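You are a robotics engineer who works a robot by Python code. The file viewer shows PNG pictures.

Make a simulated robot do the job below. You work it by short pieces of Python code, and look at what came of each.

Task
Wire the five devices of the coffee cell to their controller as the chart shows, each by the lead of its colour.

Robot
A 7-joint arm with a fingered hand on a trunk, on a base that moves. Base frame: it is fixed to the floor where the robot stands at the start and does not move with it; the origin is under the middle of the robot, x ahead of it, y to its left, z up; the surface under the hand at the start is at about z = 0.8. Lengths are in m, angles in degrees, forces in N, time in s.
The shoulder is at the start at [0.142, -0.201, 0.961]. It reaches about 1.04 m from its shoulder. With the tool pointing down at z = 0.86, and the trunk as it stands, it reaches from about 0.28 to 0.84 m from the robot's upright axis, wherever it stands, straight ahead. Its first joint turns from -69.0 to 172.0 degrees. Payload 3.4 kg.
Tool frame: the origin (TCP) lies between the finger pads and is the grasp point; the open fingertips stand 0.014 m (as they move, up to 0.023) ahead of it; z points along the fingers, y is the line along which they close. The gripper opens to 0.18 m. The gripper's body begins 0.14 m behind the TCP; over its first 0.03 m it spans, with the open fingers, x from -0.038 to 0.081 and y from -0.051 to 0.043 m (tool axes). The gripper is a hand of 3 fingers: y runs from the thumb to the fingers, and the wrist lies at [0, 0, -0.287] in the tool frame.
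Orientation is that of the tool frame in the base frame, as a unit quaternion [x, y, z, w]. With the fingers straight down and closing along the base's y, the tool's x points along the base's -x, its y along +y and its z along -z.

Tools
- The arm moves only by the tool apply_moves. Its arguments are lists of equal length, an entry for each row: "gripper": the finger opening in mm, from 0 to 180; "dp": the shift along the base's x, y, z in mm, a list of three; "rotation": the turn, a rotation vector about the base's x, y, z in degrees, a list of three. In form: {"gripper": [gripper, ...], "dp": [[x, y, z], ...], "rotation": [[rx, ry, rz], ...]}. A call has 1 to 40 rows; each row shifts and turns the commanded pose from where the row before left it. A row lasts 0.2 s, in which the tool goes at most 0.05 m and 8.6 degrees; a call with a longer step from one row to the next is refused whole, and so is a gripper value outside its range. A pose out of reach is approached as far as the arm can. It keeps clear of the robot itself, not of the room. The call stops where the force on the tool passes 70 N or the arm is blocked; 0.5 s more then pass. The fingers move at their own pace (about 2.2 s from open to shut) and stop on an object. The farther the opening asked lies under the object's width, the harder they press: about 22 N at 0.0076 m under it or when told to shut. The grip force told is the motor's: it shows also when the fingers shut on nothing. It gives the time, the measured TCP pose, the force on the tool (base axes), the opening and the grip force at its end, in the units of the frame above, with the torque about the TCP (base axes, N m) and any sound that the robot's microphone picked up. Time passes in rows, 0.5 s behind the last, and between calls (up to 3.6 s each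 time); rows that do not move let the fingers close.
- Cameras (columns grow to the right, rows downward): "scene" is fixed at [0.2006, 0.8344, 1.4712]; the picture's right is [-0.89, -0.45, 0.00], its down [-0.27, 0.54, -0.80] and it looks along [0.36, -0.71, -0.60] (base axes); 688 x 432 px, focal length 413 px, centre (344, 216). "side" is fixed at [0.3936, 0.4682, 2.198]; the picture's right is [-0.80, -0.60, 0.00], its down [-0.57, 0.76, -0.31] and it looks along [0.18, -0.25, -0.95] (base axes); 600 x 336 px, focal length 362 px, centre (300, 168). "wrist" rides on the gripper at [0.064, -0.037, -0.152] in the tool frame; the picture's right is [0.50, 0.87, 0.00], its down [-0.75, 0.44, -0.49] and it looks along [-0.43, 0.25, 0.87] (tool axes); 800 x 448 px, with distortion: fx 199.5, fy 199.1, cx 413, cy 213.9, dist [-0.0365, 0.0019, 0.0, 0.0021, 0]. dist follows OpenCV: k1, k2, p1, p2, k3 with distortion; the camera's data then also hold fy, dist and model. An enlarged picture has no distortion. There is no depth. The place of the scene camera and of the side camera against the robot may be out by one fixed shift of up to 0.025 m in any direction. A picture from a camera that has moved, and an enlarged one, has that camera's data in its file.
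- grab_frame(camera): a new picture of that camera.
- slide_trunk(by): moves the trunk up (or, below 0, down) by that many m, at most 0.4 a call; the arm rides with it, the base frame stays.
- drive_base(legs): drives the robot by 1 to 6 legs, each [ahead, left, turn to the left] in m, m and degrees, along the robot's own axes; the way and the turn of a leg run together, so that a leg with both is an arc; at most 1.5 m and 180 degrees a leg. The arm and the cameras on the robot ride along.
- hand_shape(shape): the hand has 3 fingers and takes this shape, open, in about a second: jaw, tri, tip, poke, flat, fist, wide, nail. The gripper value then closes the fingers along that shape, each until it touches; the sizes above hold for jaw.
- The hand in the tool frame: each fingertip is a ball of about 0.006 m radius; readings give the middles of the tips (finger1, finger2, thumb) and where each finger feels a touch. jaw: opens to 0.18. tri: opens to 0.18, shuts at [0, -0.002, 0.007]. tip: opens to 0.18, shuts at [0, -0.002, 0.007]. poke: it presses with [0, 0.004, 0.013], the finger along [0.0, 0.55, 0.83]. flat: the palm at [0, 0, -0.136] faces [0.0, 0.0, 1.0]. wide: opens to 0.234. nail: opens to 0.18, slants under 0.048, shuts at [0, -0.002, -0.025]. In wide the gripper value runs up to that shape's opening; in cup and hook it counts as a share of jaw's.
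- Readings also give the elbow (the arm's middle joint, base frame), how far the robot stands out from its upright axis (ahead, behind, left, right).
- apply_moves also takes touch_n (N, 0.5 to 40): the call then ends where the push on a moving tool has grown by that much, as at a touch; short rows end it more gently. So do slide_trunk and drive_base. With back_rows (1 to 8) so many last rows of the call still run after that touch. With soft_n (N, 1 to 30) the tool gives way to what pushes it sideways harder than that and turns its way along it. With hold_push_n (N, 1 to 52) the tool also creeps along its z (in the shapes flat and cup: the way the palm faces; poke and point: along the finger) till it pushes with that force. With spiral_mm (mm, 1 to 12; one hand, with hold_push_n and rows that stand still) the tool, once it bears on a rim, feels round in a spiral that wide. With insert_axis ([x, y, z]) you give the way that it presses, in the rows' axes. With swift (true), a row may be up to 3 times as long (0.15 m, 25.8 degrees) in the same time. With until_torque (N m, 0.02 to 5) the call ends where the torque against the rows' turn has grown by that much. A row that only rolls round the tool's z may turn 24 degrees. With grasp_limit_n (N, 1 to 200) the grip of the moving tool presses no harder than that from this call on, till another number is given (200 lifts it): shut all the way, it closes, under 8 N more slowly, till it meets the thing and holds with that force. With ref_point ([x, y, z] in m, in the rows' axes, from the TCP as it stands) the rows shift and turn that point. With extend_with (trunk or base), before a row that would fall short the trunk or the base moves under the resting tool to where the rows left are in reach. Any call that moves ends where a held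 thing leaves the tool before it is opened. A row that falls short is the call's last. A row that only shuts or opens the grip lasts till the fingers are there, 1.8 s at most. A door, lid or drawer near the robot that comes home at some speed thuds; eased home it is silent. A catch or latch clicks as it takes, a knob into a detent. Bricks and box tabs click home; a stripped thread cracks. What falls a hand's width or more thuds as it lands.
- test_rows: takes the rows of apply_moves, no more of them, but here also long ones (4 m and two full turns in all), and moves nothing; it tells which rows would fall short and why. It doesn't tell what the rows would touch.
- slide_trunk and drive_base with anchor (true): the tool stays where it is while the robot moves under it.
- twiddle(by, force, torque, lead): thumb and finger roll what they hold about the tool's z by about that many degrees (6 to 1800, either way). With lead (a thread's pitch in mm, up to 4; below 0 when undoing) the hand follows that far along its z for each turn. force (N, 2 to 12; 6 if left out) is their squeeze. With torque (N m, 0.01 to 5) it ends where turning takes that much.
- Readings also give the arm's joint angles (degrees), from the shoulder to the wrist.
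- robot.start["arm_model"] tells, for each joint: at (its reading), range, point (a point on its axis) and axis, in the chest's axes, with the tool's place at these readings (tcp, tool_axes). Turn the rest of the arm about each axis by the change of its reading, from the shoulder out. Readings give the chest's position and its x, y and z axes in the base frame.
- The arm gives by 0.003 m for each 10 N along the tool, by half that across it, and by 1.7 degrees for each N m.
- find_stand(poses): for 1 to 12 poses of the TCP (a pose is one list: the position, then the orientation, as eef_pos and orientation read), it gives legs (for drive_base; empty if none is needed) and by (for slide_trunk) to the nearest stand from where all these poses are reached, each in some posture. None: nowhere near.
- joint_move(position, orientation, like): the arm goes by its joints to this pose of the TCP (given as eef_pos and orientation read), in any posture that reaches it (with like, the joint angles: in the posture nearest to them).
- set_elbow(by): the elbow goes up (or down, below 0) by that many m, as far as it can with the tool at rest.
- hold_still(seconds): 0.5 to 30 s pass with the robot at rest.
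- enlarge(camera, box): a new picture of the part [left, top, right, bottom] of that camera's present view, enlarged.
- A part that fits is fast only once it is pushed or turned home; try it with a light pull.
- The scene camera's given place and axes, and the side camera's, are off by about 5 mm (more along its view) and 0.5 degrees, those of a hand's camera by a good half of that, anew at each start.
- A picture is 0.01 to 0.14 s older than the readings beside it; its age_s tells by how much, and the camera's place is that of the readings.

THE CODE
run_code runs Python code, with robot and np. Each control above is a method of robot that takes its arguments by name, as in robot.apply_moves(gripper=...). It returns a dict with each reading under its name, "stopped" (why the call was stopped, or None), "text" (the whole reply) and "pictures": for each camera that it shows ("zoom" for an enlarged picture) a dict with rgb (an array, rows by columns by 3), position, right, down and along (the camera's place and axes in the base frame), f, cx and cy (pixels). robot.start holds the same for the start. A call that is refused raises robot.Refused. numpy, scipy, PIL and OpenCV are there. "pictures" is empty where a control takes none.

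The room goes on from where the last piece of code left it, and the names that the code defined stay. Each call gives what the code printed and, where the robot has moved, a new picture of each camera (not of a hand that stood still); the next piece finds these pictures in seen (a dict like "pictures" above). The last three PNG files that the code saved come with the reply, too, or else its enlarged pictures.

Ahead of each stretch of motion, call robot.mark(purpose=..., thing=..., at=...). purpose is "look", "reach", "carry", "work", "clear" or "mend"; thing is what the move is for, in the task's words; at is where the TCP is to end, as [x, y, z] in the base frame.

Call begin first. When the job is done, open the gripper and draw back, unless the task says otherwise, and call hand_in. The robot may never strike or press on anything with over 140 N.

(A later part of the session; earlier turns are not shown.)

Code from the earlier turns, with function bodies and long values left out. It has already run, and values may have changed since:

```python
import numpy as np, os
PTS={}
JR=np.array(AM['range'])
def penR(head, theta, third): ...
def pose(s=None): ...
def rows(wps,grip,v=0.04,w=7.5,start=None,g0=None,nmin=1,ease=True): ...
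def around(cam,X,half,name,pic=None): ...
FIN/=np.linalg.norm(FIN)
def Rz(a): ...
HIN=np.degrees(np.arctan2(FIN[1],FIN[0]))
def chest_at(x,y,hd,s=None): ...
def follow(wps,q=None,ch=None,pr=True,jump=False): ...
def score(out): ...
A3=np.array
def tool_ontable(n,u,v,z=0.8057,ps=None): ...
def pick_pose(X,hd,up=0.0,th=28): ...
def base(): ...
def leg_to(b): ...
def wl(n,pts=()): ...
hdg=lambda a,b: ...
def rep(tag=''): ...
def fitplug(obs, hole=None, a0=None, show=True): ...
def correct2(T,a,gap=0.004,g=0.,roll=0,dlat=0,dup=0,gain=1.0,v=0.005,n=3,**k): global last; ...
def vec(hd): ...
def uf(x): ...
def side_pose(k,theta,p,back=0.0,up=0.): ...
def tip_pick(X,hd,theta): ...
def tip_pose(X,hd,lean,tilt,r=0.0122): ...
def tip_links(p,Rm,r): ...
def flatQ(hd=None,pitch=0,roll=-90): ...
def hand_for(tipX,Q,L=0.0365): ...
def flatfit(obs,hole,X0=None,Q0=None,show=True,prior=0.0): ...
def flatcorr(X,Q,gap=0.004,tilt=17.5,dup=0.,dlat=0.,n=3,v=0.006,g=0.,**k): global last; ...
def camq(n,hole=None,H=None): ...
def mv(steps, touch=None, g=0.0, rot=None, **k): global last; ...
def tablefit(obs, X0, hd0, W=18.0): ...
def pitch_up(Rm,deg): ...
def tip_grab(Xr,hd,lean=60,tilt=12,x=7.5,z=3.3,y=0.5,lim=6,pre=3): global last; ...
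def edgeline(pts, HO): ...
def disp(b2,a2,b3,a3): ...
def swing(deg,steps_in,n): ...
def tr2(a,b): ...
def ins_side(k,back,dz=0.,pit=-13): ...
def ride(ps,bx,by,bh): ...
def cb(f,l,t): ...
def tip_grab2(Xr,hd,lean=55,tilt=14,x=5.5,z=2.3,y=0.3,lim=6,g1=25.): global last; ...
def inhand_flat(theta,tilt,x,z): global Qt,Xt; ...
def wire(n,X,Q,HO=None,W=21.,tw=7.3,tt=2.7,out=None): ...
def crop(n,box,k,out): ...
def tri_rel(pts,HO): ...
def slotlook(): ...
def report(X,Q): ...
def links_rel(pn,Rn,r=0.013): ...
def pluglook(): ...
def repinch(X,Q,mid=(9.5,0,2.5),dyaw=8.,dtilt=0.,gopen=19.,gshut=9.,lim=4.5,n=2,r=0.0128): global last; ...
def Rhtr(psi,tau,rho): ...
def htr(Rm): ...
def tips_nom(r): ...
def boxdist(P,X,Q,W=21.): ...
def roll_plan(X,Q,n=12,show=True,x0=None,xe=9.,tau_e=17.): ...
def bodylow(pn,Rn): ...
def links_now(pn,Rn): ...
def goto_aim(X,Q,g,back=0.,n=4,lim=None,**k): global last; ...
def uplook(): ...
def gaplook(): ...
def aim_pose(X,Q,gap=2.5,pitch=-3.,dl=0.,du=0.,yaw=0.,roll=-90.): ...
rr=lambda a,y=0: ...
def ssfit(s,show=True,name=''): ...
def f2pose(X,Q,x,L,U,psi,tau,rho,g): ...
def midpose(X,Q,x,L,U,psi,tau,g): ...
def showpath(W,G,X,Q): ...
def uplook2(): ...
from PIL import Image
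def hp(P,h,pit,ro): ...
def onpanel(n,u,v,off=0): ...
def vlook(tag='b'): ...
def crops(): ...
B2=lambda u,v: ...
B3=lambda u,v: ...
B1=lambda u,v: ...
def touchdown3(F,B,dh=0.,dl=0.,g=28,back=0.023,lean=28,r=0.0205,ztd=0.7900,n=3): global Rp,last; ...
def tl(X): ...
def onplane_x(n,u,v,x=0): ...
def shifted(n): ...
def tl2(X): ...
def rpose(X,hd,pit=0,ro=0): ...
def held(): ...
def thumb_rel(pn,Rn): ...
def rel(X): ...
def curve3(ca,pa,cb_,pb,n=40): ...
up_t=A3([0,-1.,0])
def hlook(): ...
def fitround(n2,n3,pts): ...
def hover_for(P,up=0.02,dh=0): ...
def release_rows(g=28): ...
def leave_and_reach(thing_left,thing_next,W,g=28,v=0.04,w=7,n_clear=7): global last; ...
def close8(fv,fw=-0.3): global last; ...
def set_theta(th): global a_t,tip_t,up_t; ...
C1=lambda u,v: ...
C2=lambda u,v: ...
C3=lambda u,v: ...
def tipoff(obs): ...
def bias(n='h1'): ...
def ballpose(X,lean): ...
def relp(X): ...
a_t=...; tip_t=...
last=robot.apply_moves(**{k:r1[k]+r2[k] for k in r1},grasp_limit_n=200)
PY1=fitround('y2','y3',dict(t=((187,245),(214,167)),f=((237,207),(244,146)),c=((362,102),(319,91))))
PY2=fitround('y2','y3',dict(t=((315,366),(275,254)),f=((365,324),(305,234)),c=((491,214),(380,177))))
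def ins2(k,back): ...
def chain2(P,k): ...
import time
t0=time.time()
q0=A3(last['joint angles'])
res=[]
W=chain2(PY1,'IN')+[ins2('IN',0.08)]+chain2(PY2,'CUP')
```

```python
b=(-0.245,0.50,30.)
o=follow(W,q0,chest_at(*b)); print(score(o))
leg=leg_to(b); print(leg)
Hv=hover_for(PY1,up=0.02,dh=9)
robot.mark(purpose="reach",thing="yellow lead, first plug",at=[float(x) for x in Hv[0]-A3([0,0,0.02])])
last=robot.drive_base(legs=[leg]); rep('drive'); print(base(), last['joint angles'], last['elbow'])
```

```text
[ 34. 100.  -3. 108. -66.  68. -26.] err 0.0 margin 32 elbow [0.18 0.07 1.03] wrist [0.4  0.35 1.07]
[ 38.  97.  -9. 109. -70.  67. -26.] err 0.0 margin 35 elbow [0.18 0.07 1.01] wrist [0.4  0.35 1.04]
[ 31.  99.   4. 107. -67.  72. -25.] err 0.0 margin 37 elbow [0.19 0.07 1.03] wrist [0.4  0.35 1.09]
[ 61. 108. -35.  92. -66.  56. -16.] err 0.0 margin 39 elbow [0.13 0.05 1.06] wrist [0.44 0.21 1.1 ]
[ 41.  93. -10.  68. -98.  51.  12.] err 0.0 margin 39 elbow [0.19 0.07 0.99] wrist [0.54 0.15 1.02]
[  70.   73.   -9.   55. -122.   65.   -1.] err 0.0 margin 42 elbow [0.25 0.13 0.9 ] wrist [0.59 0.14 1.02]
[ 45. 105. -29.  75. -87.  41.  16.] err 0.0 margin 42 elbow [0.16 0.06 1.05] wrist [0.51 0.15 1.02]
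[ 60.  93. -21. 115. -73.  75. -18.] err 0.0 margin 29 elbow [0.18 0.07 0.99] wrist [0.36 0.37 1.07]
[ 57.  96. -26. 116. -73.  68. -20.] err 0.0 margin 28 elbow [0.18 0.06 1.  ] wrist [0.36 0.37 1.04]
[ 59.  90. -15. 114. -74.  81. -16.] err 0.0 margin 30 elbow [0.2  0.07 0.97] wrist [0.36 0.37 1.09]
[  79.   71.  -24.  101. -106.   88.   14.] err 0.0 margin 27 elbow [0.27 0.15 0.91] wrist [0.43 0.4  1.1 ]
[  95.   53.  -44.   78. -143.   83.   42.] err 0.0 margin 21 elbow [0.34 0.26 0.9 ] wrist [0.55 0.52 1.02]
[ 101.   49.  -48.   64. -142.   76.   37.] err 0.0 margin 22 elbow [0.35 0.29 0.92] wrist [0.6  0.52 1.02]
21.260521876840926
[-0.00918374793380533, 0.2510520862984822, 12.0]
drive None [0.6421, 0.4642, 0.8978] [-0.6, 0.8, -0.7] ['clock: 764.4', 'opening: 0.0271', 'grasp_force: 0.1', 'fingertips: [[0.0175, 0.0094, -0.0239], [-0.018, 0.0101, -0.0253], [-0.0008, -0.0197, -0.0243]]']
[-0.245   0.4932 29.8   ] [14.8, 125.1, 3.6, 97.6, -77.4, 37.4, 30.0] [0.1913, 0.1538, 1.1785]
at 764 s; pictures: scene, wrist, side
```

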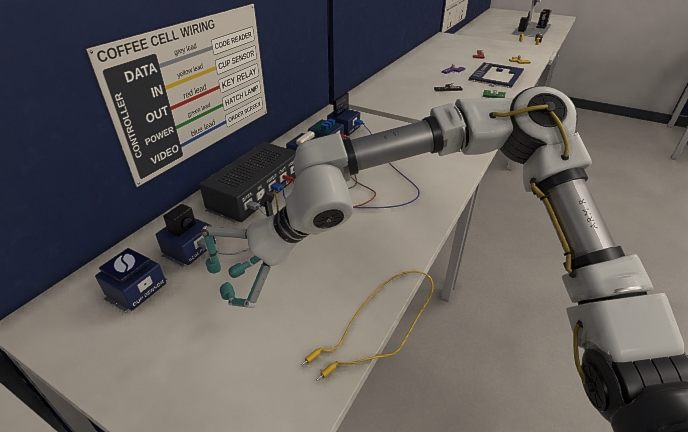

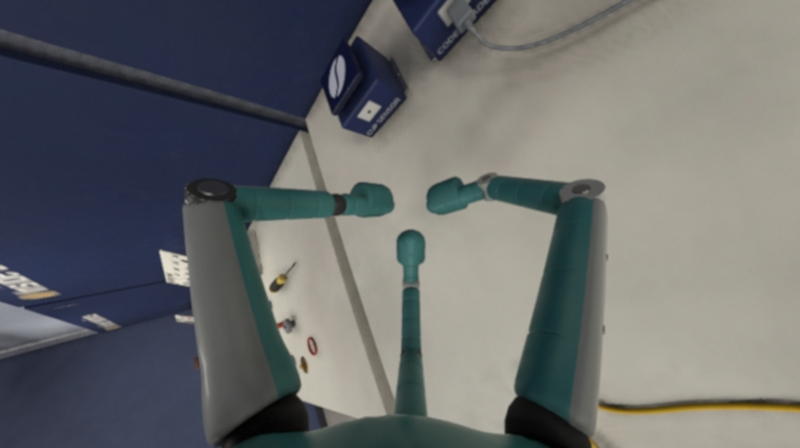

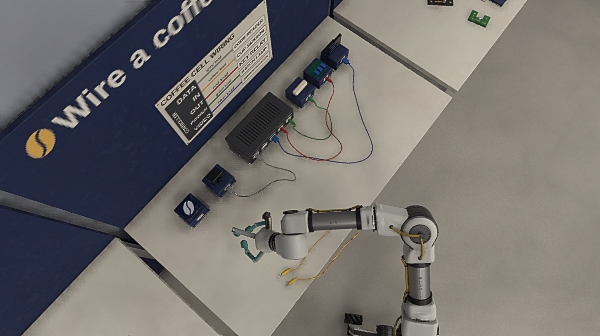

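```python
around('side',(PTS['VIDEO']+PTS['POWER'])/2-FIN*0.02,30,'c3')
p,Rm=pose()
Hv=hover_for(PY1,up=0.02,dh=9)
mid=(Hv[0]+A3([0.02,-0.005,0.04]),penR(PY1['h']+2,30,'thumb'))
Wp=[mid,Hv]
rw=rows(Wp,28,v=0.04,w=7)
print(len(rw['dp']), robot.test_rows(**rw)['text'])
follow(Wp)
for nm,v in (('f1joint',(42,24,-33)),('f2joint',(-42,26,-33)),('tip1',(17.5,9.4,-24)),('tip2',(-18,10,-25))):
    X_=Hv[0]+Hv[1]@A3(v)/1000; fv,lv=vec(PY2['h']); d=X_-PY2['f']; print(nm,(A3([d@fv,d@lv,X_[2]-0.8])*1000).round(1))
```

```text
12 every row is in reach
fingertips at the last pose, as now bent (base frame): [[0.45, 0.461, 0.827], [0.416, 0.466, 0.828], [0.438, 0.489, 0.842]]
[ 31. 101.   1. 104. -62.  70. -32.] err 0.0 margin 32 elbow [0.18 0.08 1.04] wrist [0.42 0.34 1.1 ]
[ 29.  99.   1. 106. -63.  70. -38.] err 0.0 margin 38 elbow [0.19 0.08 1.02] wrist [0.42 0.35 1.06]
f1joint [-34.1 -85.3  28.8]
f2joint [-49.   -2.6  27.8]
tip1 [-21.  -58.4  27.7]
tip2 [-27.6 -23.5  28.3]
at 764 s; pictures: scene, wrist, side, c3.png
```

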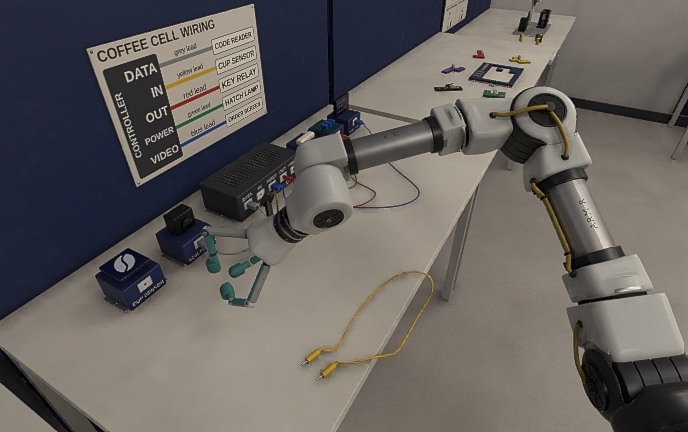

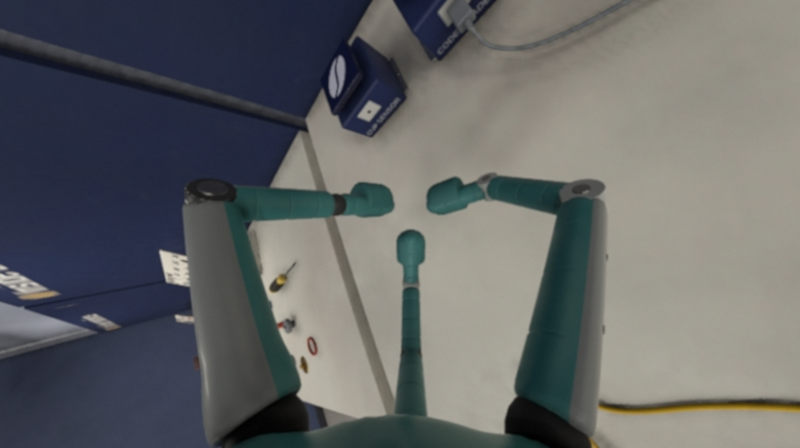

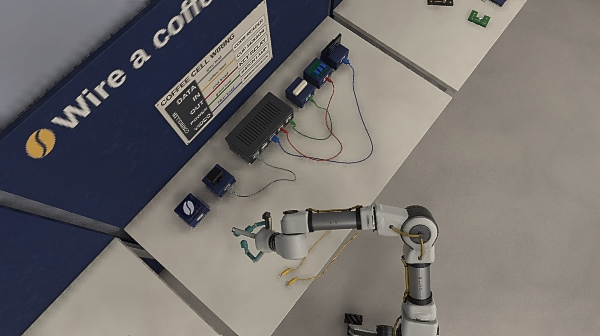

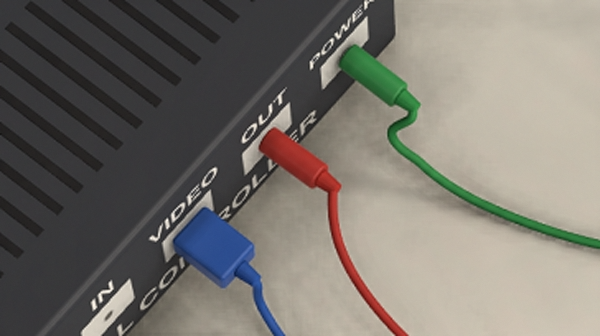

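```python
last=robot.apply_moves(**rw,grasp_limit_n=200); rep('hover'); print(last['joint angles'],last['elbow'])
wl('w1',[PY1['t'],PY1['f'],PY1['c']])
```

```text
hover None [0.4374, 0.483, 0.8091] [0.1, -0.3, 0.4] ['clock: 767.5', 'opening: 0.0271', 'grasp_force: 0.0', 'fingertips: [[0.0175, 0.0094, -0.0239], [-0.018, 0.0101, -0.0253], [-0.0008, -0.0197, -0.0243]]']
[31.3, 99.8, -2.0, 107.2, -63.1, 68.9, -37.2] [0.1864, 0.0757, 1.0303]
at 767 s; pictures: scene, wrist, side, w1.png
```

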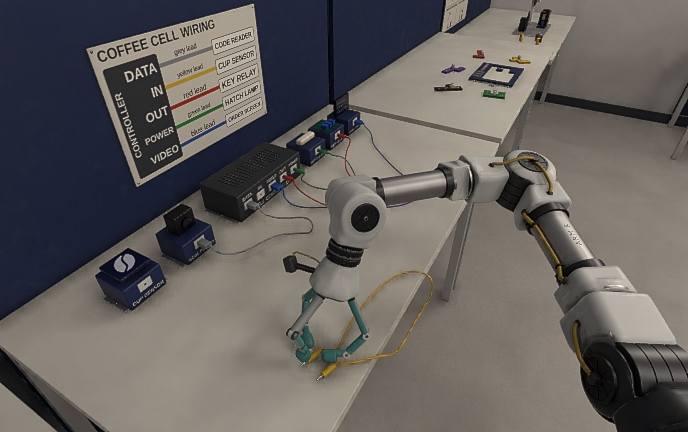

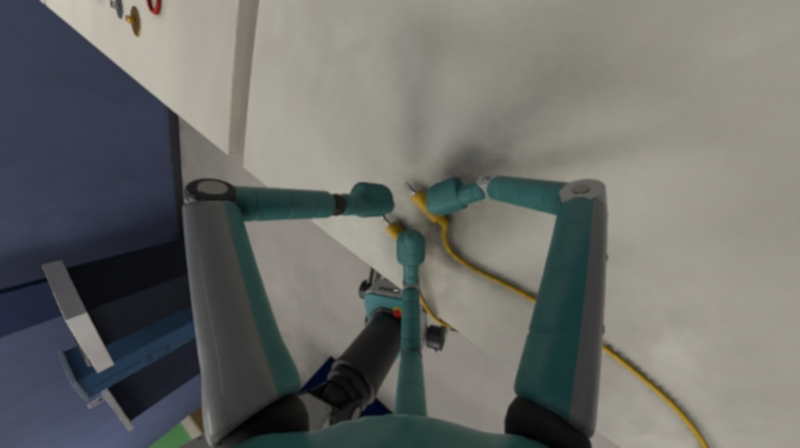

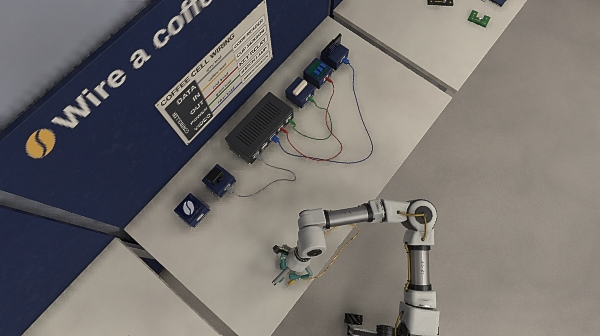

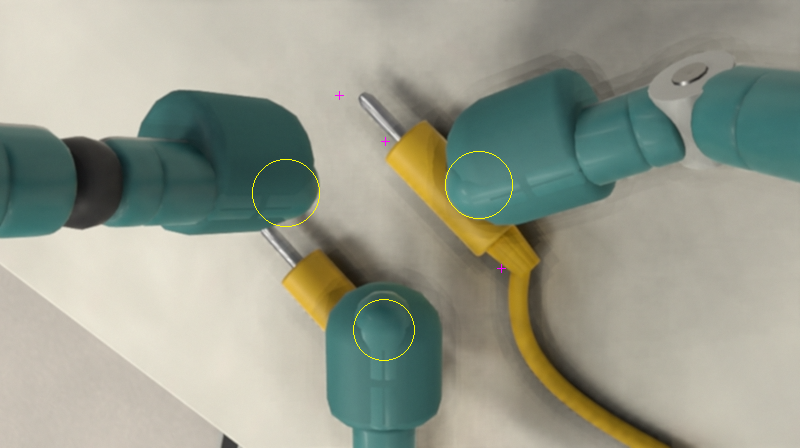

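```python
F=tool_ontable('w1',407,140,0.805); B=tool_ontable('w1',527,270,0.805); T_=tool_ontable('w1',361,95,0.805)
print(F,B,T_,np.linalg.norm(F-B),np.linalg.norm(F-T_),hdg(F,B),hdg(T_,B), (F-PY1['f'])*1000,(B-PY1['c'])*1000)
```

```text
[0.4456 0.4832 0.805 ] [0.4332 0.4484 0.805 ] [0.4496 0.4966 0.805 ] 0.036945714517211306 0.014008002774664812 70.45073121184387 71.30113550375461 [ 2.8644 -4.6044  0.7574] [ 1.9704 -4.6733 -1.0793]
at 767 s; pictures: none, as the robot has not moved
```

```python
fv,lv=vec(71.3); B=F-fv*0.0365
touchdown3(F,B,dh=9,dl=-0.0026,back=0.0240)
wl('w1')
```

```text
heading 71.3 corr [  5.5  -5.8 -18.2] [-0.1  0.2 -0.2]
down stopped in row 9: the force on the tool changed by as much as was asked; the commanded pose now lies on the row's line, as far along as the tool got [0.4429, 0.4772, 0.7918] [-0.5, -0.1, 1.6] ['clock: 770.0', 'opening: 0.0276', 'grasp_force: 0.0', 'fingertips: [[0.0176, 0.0093, -0.0247], [-0.018, 0.0101, -0.0253], [-0.0008, -0.0197, -0.0243]]', 'touch: [[0.0238, 0.0178, -0.0204], [-0.023, 0.0178, -0.0205], -]']
at 770 s; pictures: scene, wrist, side, w1.png
```

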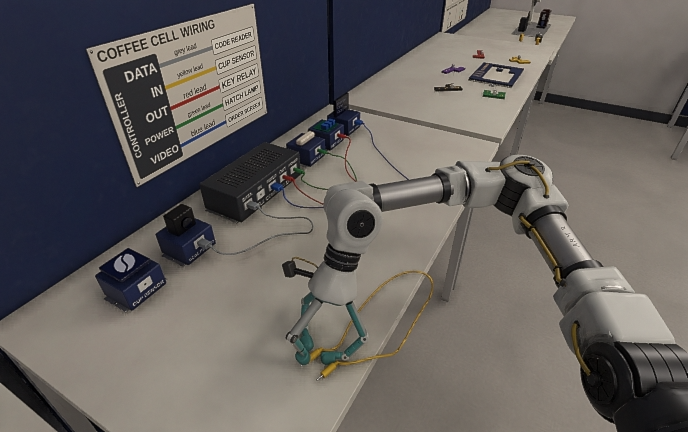

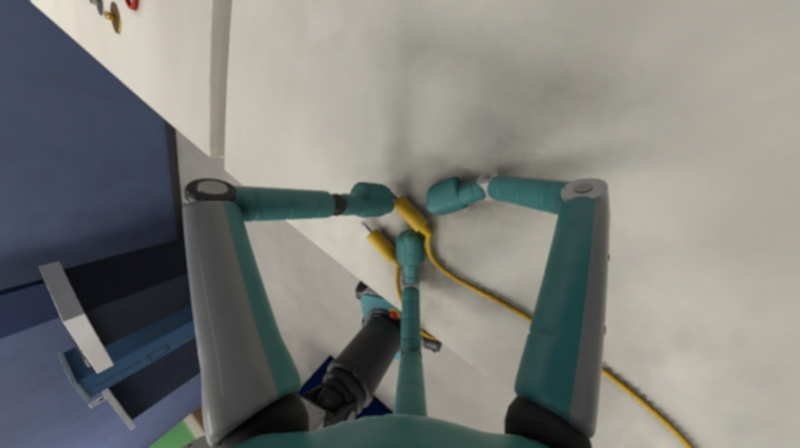

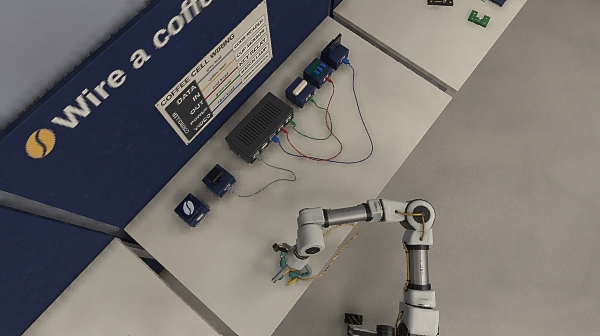

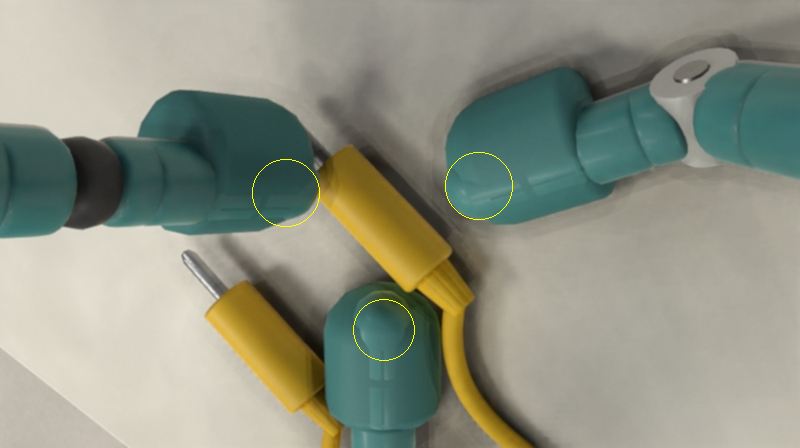

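```python
p,Rm=pose()
def relp(X,p,Rm):
    f=Rm@A3([0,-1.,0]); f[2]=0; f/=np.linalg.norm(f); l=np.cross([0,0,1],f); d=X-p; return (A3([d@f,d@l])*1000).round(1)
for nm,(a_,b_) in dict(now=((332,168),(464,306)),good=((332,175),(480,294))).items():
    F2=tool_ontable('w1',*a_,0.8065); B2=tool_ontable('w1',*b_,0.8065)
    print(nm,relp(F2,p,Rm),relp(B2,p,Rm),np.linalg.norm(F2-B2).round(4),hdg(F2,B2))
    if nm=='now': print(' after -8',relp(F2,p,Rz(-8)@Rm),relp(B2,p,Rz(-8)@Rm))
```

```text
now [ 6.4 -1.1] [-30.2   4.2] 0.037 72.24194201227556
 after -8 [ 6.5 -0.2] [-30.5  -0.1]
good [5.7 0.1] [-31.2   0.1] 0.0369 80.48945923791244
at 770 s; pictures: none, as the robot has not moved
```

```python
gs=(23,18,13,0,0,0); dz=[-.9,-.8,-.6,0,0,0]
last=robot.apply_moves(gripper=[float(g) for g in gs],dp=[list(fv*(-0.15 if i<2 else 0)+A3([0,0,z])) for i,z in enumerate(dz)],rotation=[[0,0,r] for r in (-3,-3,-2,0,0,0)],grasp_limit_n=8); rep('closed')
wl('w1')
```

```text
closed None [0.4414, 0.4771, 0.7896] [-0.5, -0.4, 1.8] ['clock: 771.8', 'opening: 0.0149', 'grasp_force: 8.1', 'fingertips: [[0.0112, 0.0052, -0.026], [-0.0098, 0.0062, -0.0259], [0.0, -0.0109, -0.0283]]', 'touch: [[0.006, 0.0055, -0.0222], [-0.0058, 0.0063, -0.0219], [-0.0005, -0.0098, -0.0211]]']
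at 772 s; pictures: scene, wrist, side, w1.png
```

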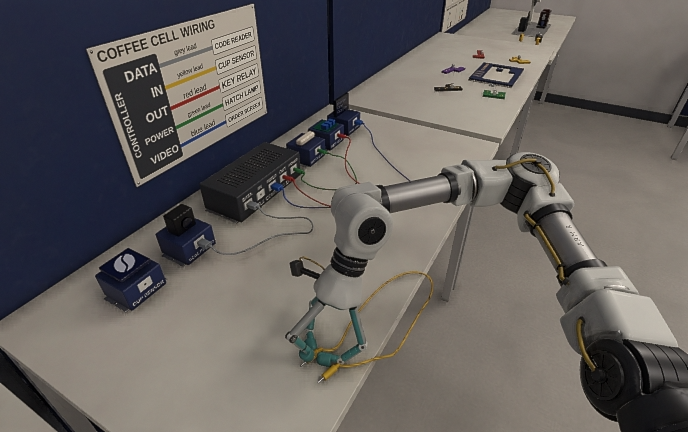

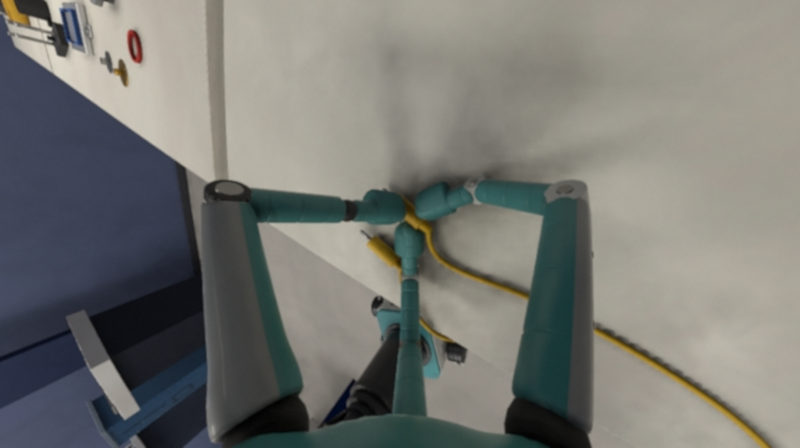

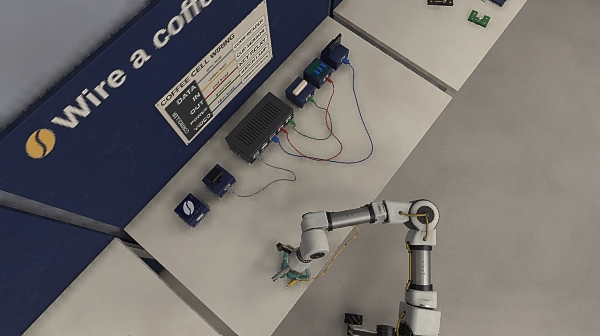

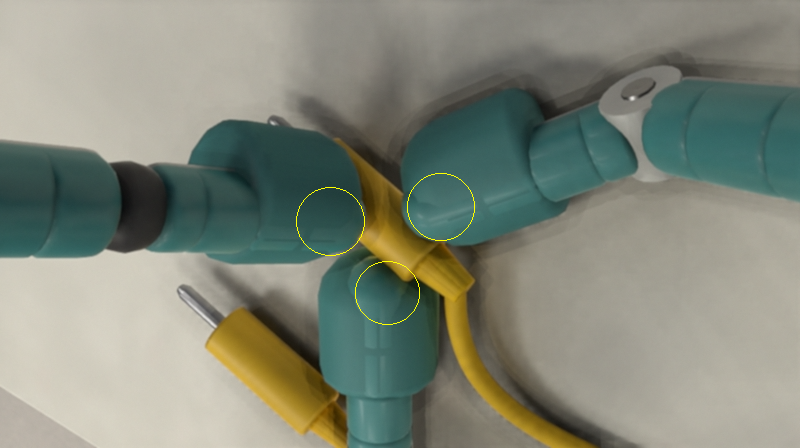

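```python
Hole=PTS['IN'].copy()
set_theta(46)
robot.mark(purpose="carry",thing="yellow lead, first plug to IN",at=[float(x) for x in ins2('IN',0.014)[0]])
dz=[1.5,3,5,7,8,8,5]
last=robot.apply_moves(gripper=[0.]*len(dz),dp=[[0,0,z] for z in dz],rotation=[[0,0,0]]*len(dz),grasp_limit_n=8); rep('lift')
wl('h1'); p,Rm=pose(); X_=p+Rm@A3([0,-0.005,-0.015]); around('scene',X_,22,'h2'); around('side',X_,18,'h3')
```

```text
lift None [0.4416, 0.4775, 0.8258] [-1.2, -0.7, 0.0] ['clock: 773.9', 'opening: 0.014', 'grasp_force: 7.8', 'fingertips: [[0.0101, 0.0057, -0.0263], [-0.0108, 0.0047, -0.0254], [-0.0005, -0.0127, -0.027]]', 'touch: [[0.0053, 0.006, -0.0227], [-0.0061, 0.0058, -0.0215], [0.0015, -0.0111, -0.0196]]']
at 774 s; pictures: scene, wrist, side, h1.png, h2.png, h3.png
```

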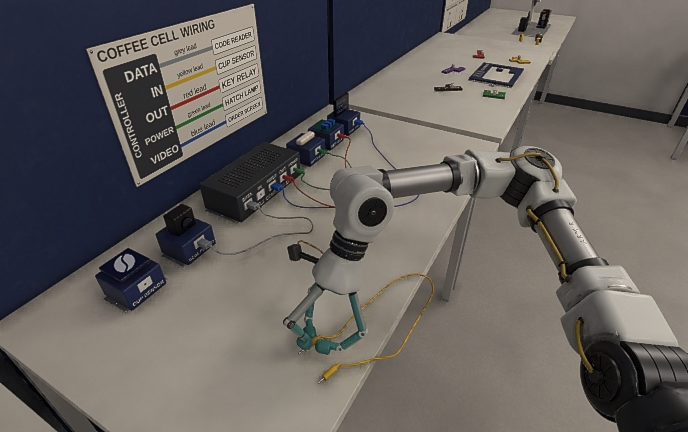

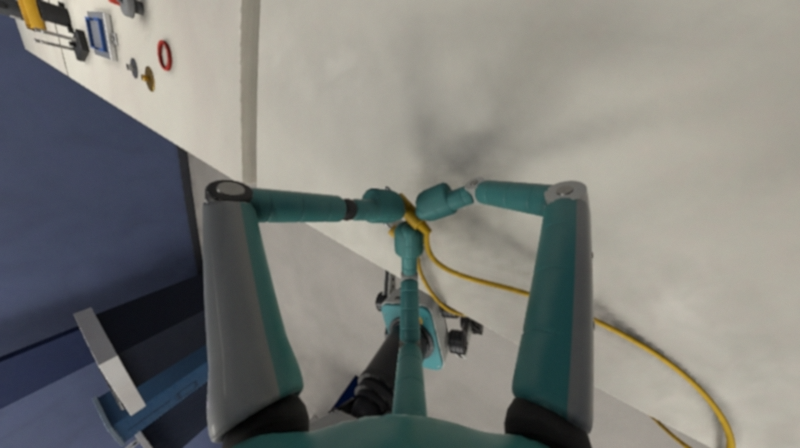

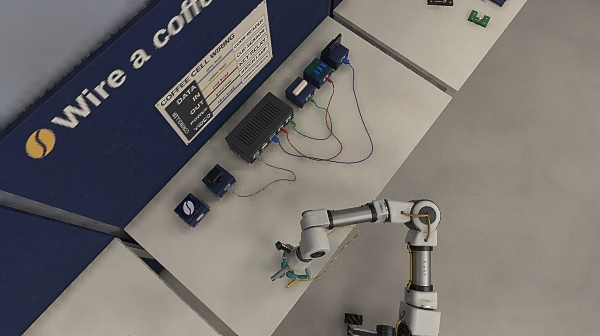

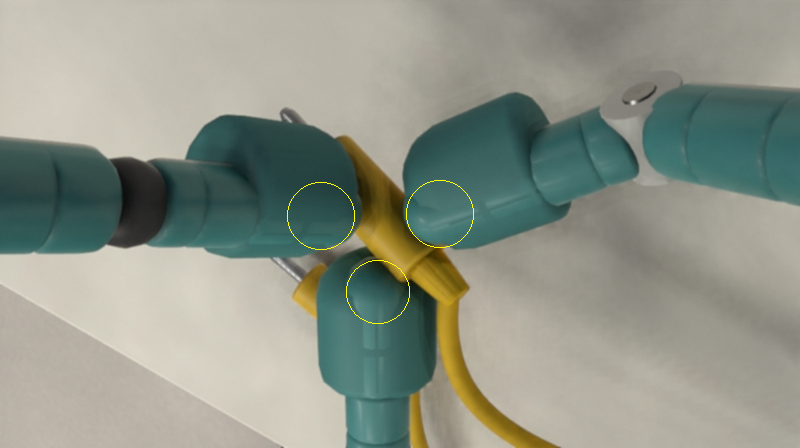

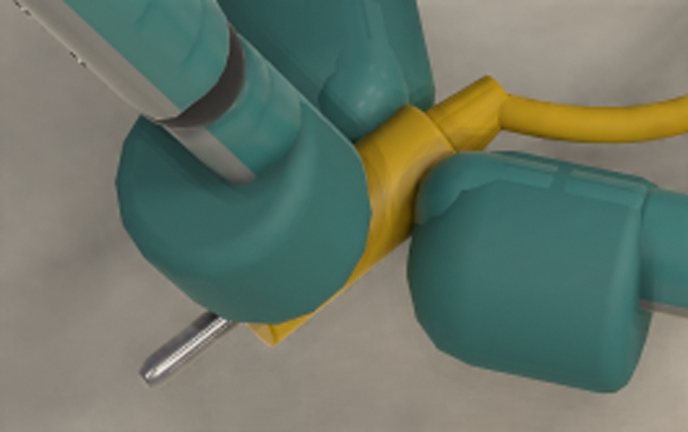

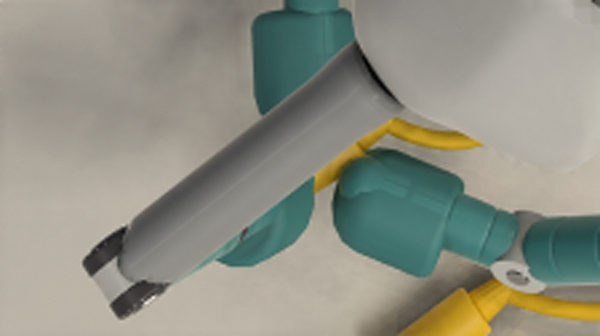

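```python
T,a,tt,at=fitplug([('h1',284,110,0),('h1',457,296,50.5),('h2',143,381,0),('h2',497,92,50.5)],None,a0=vec(71)[0])
print(T,a)
for t_ in last['touch']:
    d=A3(t_)-tt; s=-(d@at); r=d+at*s; print(round(s*1000,1),(r*1000).round(1),round(np.linalg.norm(r)*1000,1))
```

```text
tool tip [  2.4 -25.1   2.3] axis [ 0.082 -0.803  0.59 ] theta 36.2 rms 0.66
in,left,up [-365.1  349.1   -3.2] yaw 70.2 pitch -8.5
[0.4509 0.499  0.8355] [ 0.3728  0.9161 -0.1475]
39.5 [ 6.1 -0.6 -1.7] 6.4
39.6 [-5.2 -0.9 -0.5] 5.3
24.3 [ 1.1 -5.5 -7.6] 9.4
at 774 s; pictures: none, as the robot has not moved
```

```python
def set_theta2(th,s=0.0395):
    global a_t,up_t,tip_t
    a_t=penR(0,th,'thumb').T@A3([1.,0,0]); up_t=A3([0,-1.,0]); tip_t=A3([0,0.0045,-0.0228])+a_t*s
set_theta2(43)
Wc=[rpose((0.485,0.475,0.885),62,-10),rpose((0.62,0.30,0.905),28,-5),rpose((0.745,0.152,0.872),2,0),rpose(Hole-FIN*0.016+A3([0,0,0.001]),HIN)]
rw=rows(Wc,0,v=0.032,w=6)
print(len(rw['dp']),robot.test_rows(**rw)['text']); follow(Wc)
last=robot.apply_moves(**rw,grasp_limit_n=8); rep('carry'); print(last['joint angles'],last['elbow'])
hlook()
```

```text
19 every row is in reach
fingertips at the last pose, as now bent (base frame): [[0.743, 0.128, 0.841], [0.745, 0.149, 0.842], [0.756, 0.137, 0.854]]
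[ 51. 101. -14. 105. -65.  69. -21.] err 0.0 margin 38 elbow [0.16 0.06 1.03] wrist [0.4  0.32 1.12]
[ 61. 108. -30.  90. -71.  60.  -8.] err 0.0 margin 39 elbow [0.13 0.05 1.06] wrist [0.44 0.21 1.12]
[ 41.  96.  -7.  68. -92.  58.   6.] err 0.0 margin 40 elbow [0.19 0.07 1.  ] wrist [0.53 0.14 1.07]
[  5. 103.  11.  59. -80.  46.   6.] err 0.0 margin 44 elbow [0.22 0.1  1.04] wrist [0.57 0.14 1.04]
carry None [0.7662, 0.1354, 0.825] [0.8, 0.7, -0.3] ['clock: 778.3', 'opening: 0.0136', 'grasp_force: 8.6', 'fingertips: [[0.0096, 0.0037, -0.0277], [-0.0101, 0.0041, -0.0255], [0.0004, -0.0091, -0.028]]', 'touch: [[0.0068, 0.0056, -0.0243], [-0.0047, 0.0054, -0.0234], [0.0005, -0.009, -0.0194]]']
[11.0, 105.8, 1.9, 61.0, -76.3, 44.2, 7.4] [0.2081, 0.099, 1.0565]
at 778 s; pictures: scene, wrist, side, h1.png, h2.png, h3.png
```

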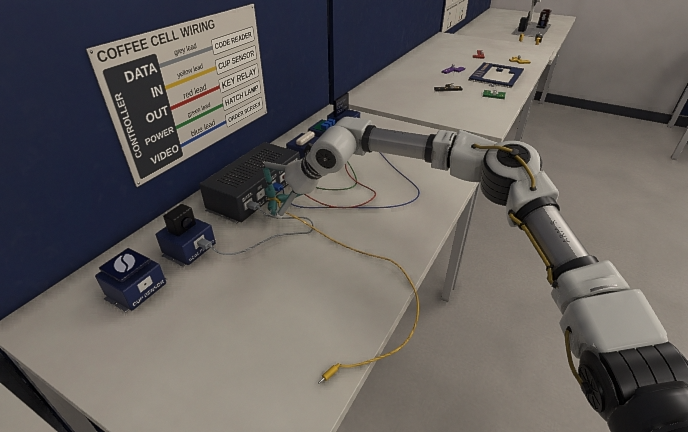

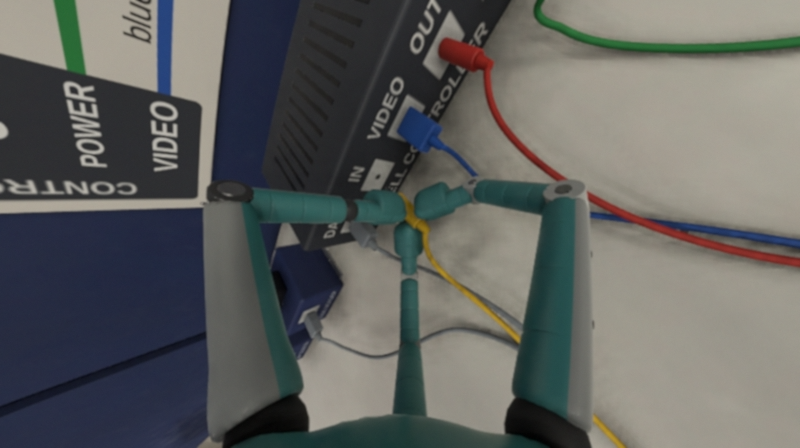

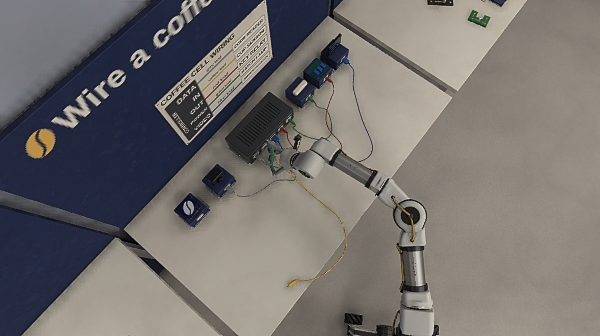

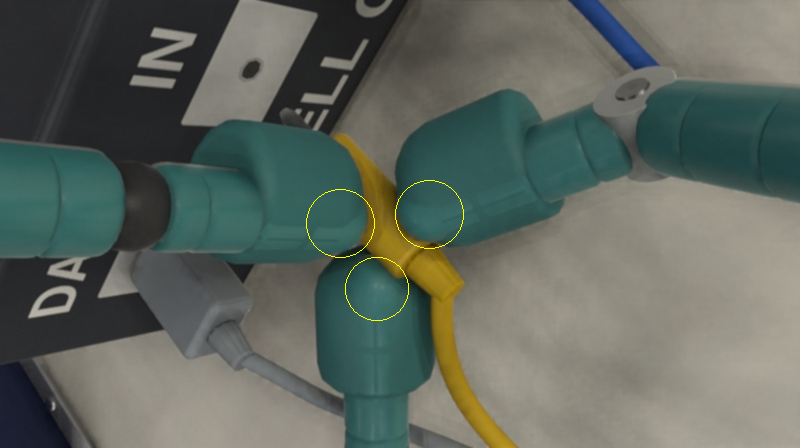

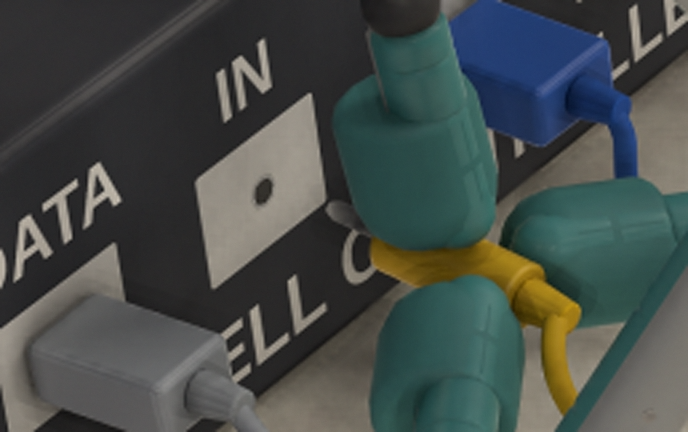

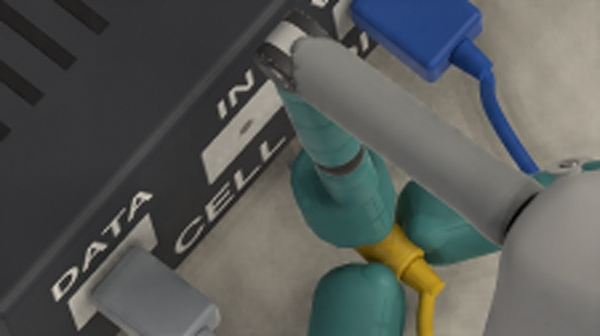

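```python
HO={'h1':(251,68),'h2':(263,191),'h3':(247,126)}
T,a,tt,at=fitplug([('h1',282,110,0),('h1',452,292,50.5),('h2',328,206,0),('h2',570,320,50.5),('h3',435,290,50.5)],HO,a0=FIN)
for t_ in last['touch']:
    d=A3(t_)-tt; s=-(d@at); r=d+at*s; print(round(s*1000,1),(r*1000).round(1),round(np.linalg.norm(r)*1000,1))
```

```text
tool tip [ -1.9 -25.6   1.5] axis [ 0.048 -0.778  0.626] theta 38.8 rms 0.4
in,left,up [-15.3   0.7   2.7] yaw -3.1 pitch 4.2
40.0 [10.6  0.1 -0.8] 10.7
39.9 [-0.9 -0.   0. ] 0.9
25.9 [ 3.6 -3.6 -4.7] 6.9
at 778 s; pictures: none, as the robot has not moved
```

```python
a2=a.copy(); a2[2]=np.sin(np.radians(2.5)); a2/=np.linalg.norm(a2)
correct2(T,a2,gap=0.003,grasp_limit_n=7)
hlook()
```

```text
shift [11.7 -2.3 -1.8] rot [0.1 2.5 3.1]
 None [0.7773, 0.1341, 0.8238] [-0.3, -0.1, 0.3] ['clock: 780.8', 'opening: 0.013', 'grasp_force: 6.9', 'fingertips: [[0.0108, 0.0046, -0.0254], [-0.0101, 0.0041, -0.0255], [-0.0004, -0.0099, -0.027]]', 'touch: [[0.0063, 0.0049, -0.025], [-0.0048, 0.0052, -0.0237], [0.0013, -0.0086, -0.0209]]']
at 781 s; pictures: scene, wrist, side, h1.png, h2.png, h3.png
```

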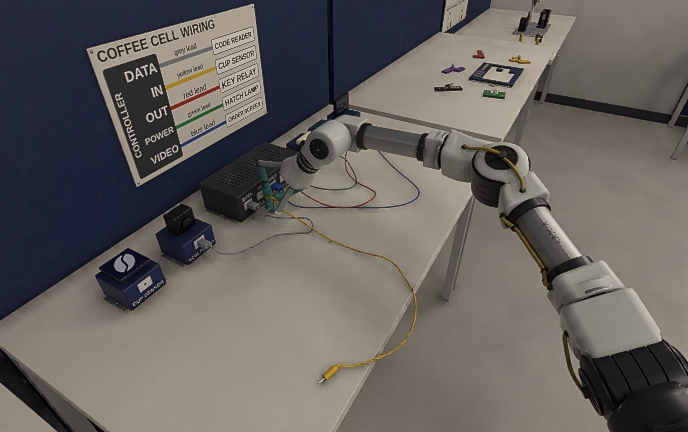

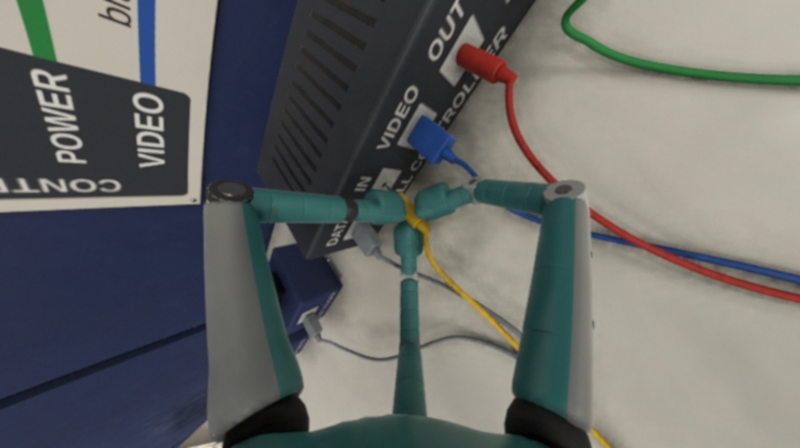

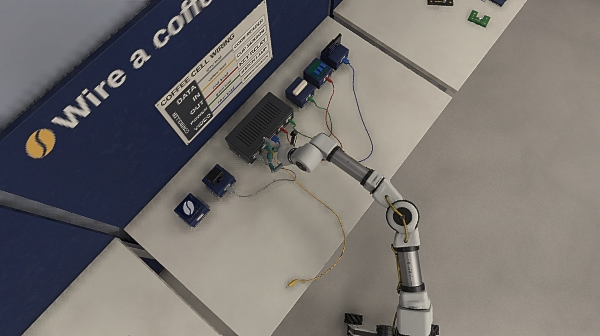

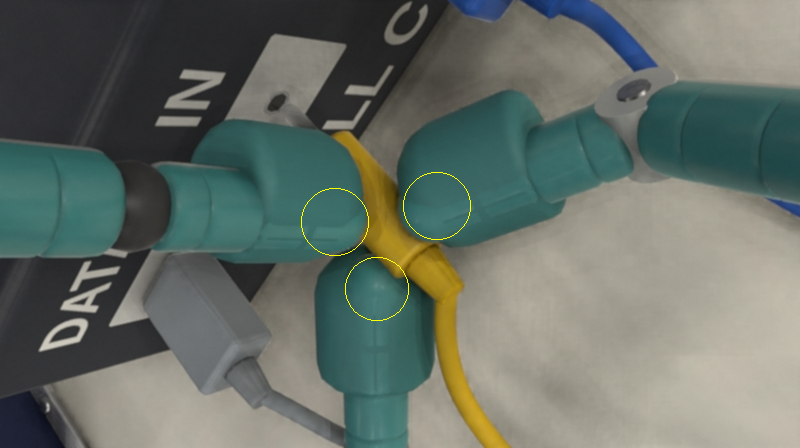

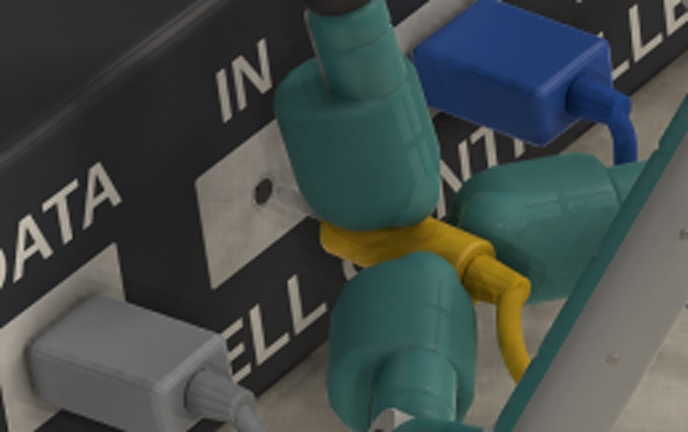

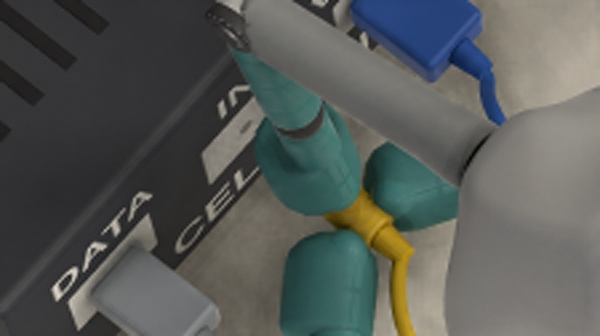

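```python
crop('h1',(240,70,340,150),7,'k1'); crop('h2',(230,155,340,245),7,'k2')
```

```text
at 781 s; pictures: k1.png, k2.png
```

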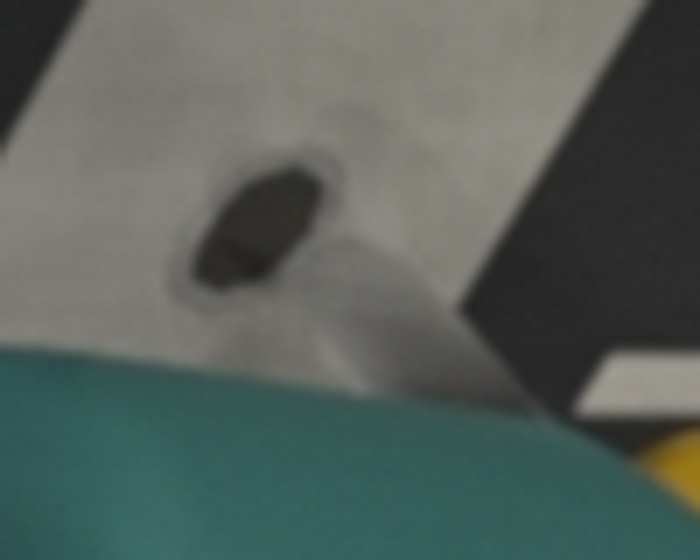

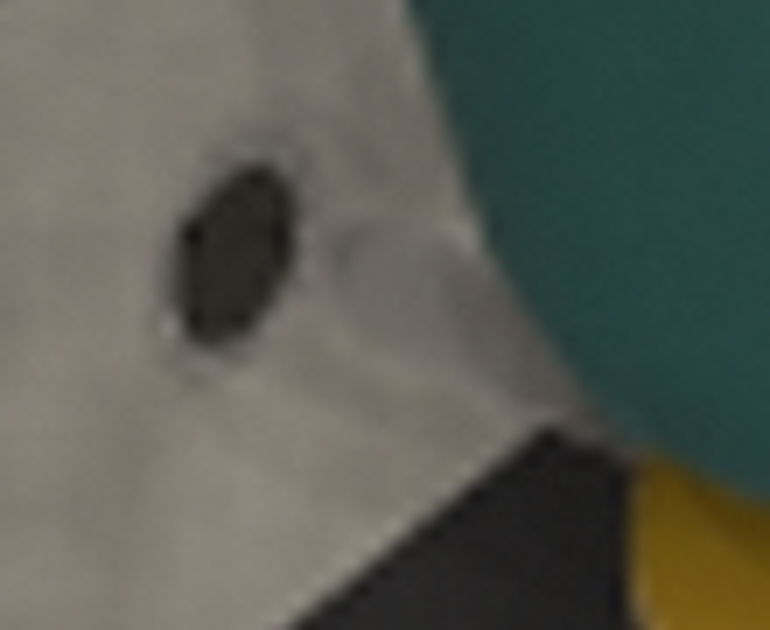

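```python
HO={'h1':(240+258/7,70+227/7),'h2':(230+234/7,155+256/7),'h3':(247,126)}
off=tipoff([('h1',240+318/7,70+258/7),('h2',230+342/7,155+252/7)])
T,a,tt,at=fitplug([('h1',240+318/7,70+258/7,0),('h1',452,291,50.5),('h2',230+342/7,155+252/7,0),('h2',521,294,50.5),('h3',405,254,50.5)],HO,a0=FIN)
```

```text
tip in,left,up [-2.6 -1.   0.4] [0.1, 0.1]
tool tip [ -0.1 -26.    2. ] axis [ 0.077 -0.784  0.616] theta 38.0 rms 0.31
in,left,up [-3.  -0.9  0.6] yaw -1.7 pitch 2.5
at 781 s; pictures: none, as the robot has not moved
```

```python
robot.mark(purpose="work",thing="yellow plug into IN",at=[float(x) for x in pose()[0]+FIN*0.017])
mv([(0.8,0.9,-0.3),(1.2,0.2,-0.1),(1.3,0,0),(1.3,0,0),(1.3,0,0),(1.3,0,0),(1.0,0,0)],2.5,g=0.,grasp_limit_n=7)
hlook()
```

```text
moved in,left,up [7.1 1.6 0.7] F [-0.7, -0.5, 0.4] | stopped in row 7: the force on the tool changed by as much as was asked; the commanded pose now lies on the row's line, as far along as the tool got | ['grasp_force: 6.7', 'fingertips: [[0.0102, 0.0041, -0.0271], [-0.0101, 0.0041, -0.0255], [-0.0004, -0.0099, -0.027]]', 'touch: [[0.0056, 0.0053, -0.0255], [-0.006, 0.0046, -0.0239], -]']
at 783 s; pictures: scene, wrist, side, h1.png, h2.png, h3.png
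```

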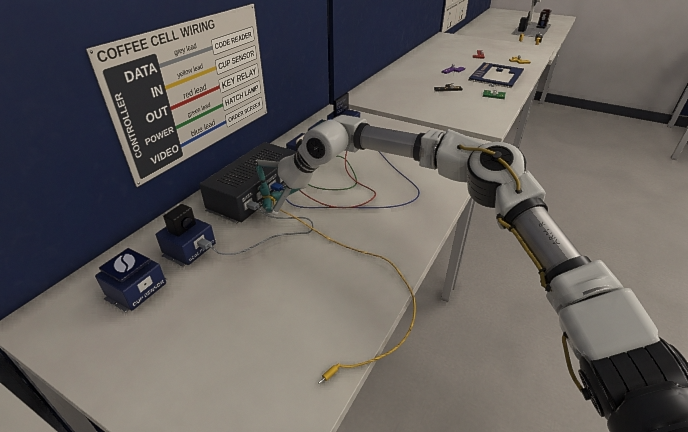

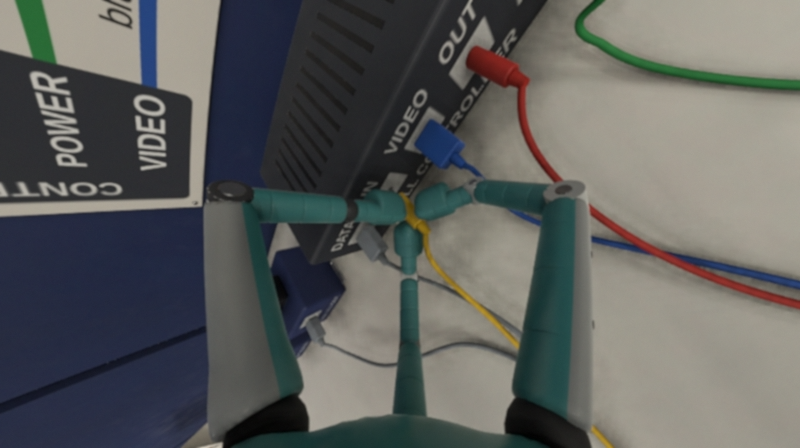

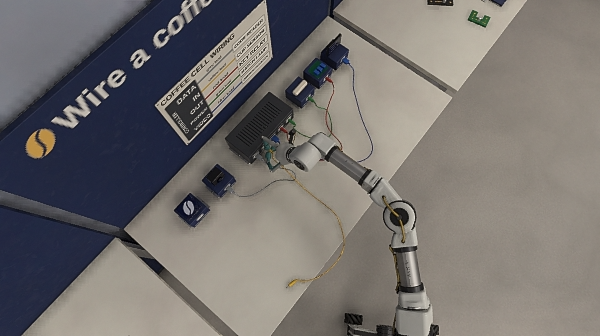

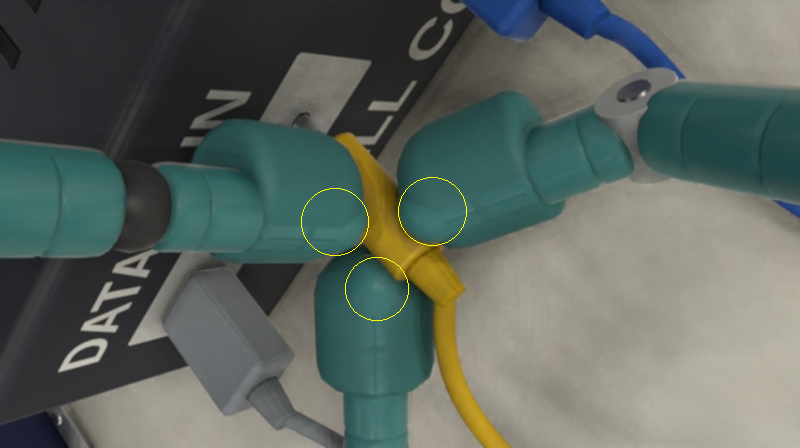

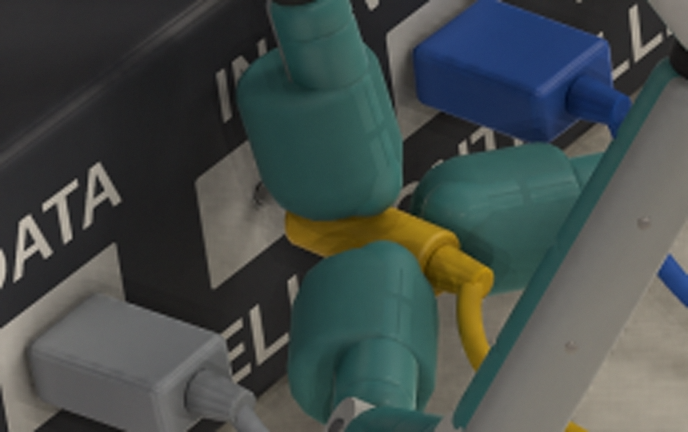

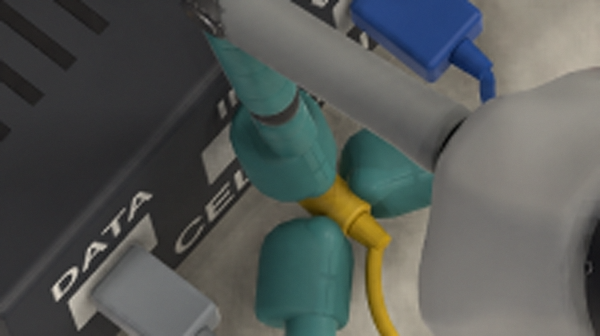

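```python
HO={'h1':(301,122),'h2':HO['h2'],'h3':(247,126)}
off=tipoff([('h2',487,282),('h3',383,243)])
off=tipoff([('h1',454,296),('h2',487,282),('h3',383,243)])
p,Rm=pose(); print('lean',np.degrees(np.arcsin((Rm@A3([0,0,1.]))@FIN)), 'roll',np.degrees(np.arcsin((Rm@A3([1.,0,0]))[2])),'yaw',np.degrees(np.arcsin((Rm@A3([1.,0,0]))@FIN)))
thumb_rel(p,Rm)
```

```text
tip in,left,up [-47.2   1.8  -0.7] [0.5, 0.5]
tip in,left,up [-47.5   1.8  -0.7] [0.6, 0.3, 0.8]
lean 40.65645134827351 roll -0.03918326325436645 yaw 2.722327965240618
  padc [-21.  -1.  53.]
  padrear [-21.  -1.  67.]
  joint [-19.  -1.  86.]
  knuckle [ -7.   0. 136.]
  f1joint [-55. -44.  34.]
  f2joint [-60.  40.  33.]
at 783 s; pictures: none, as the robot has not moved
```

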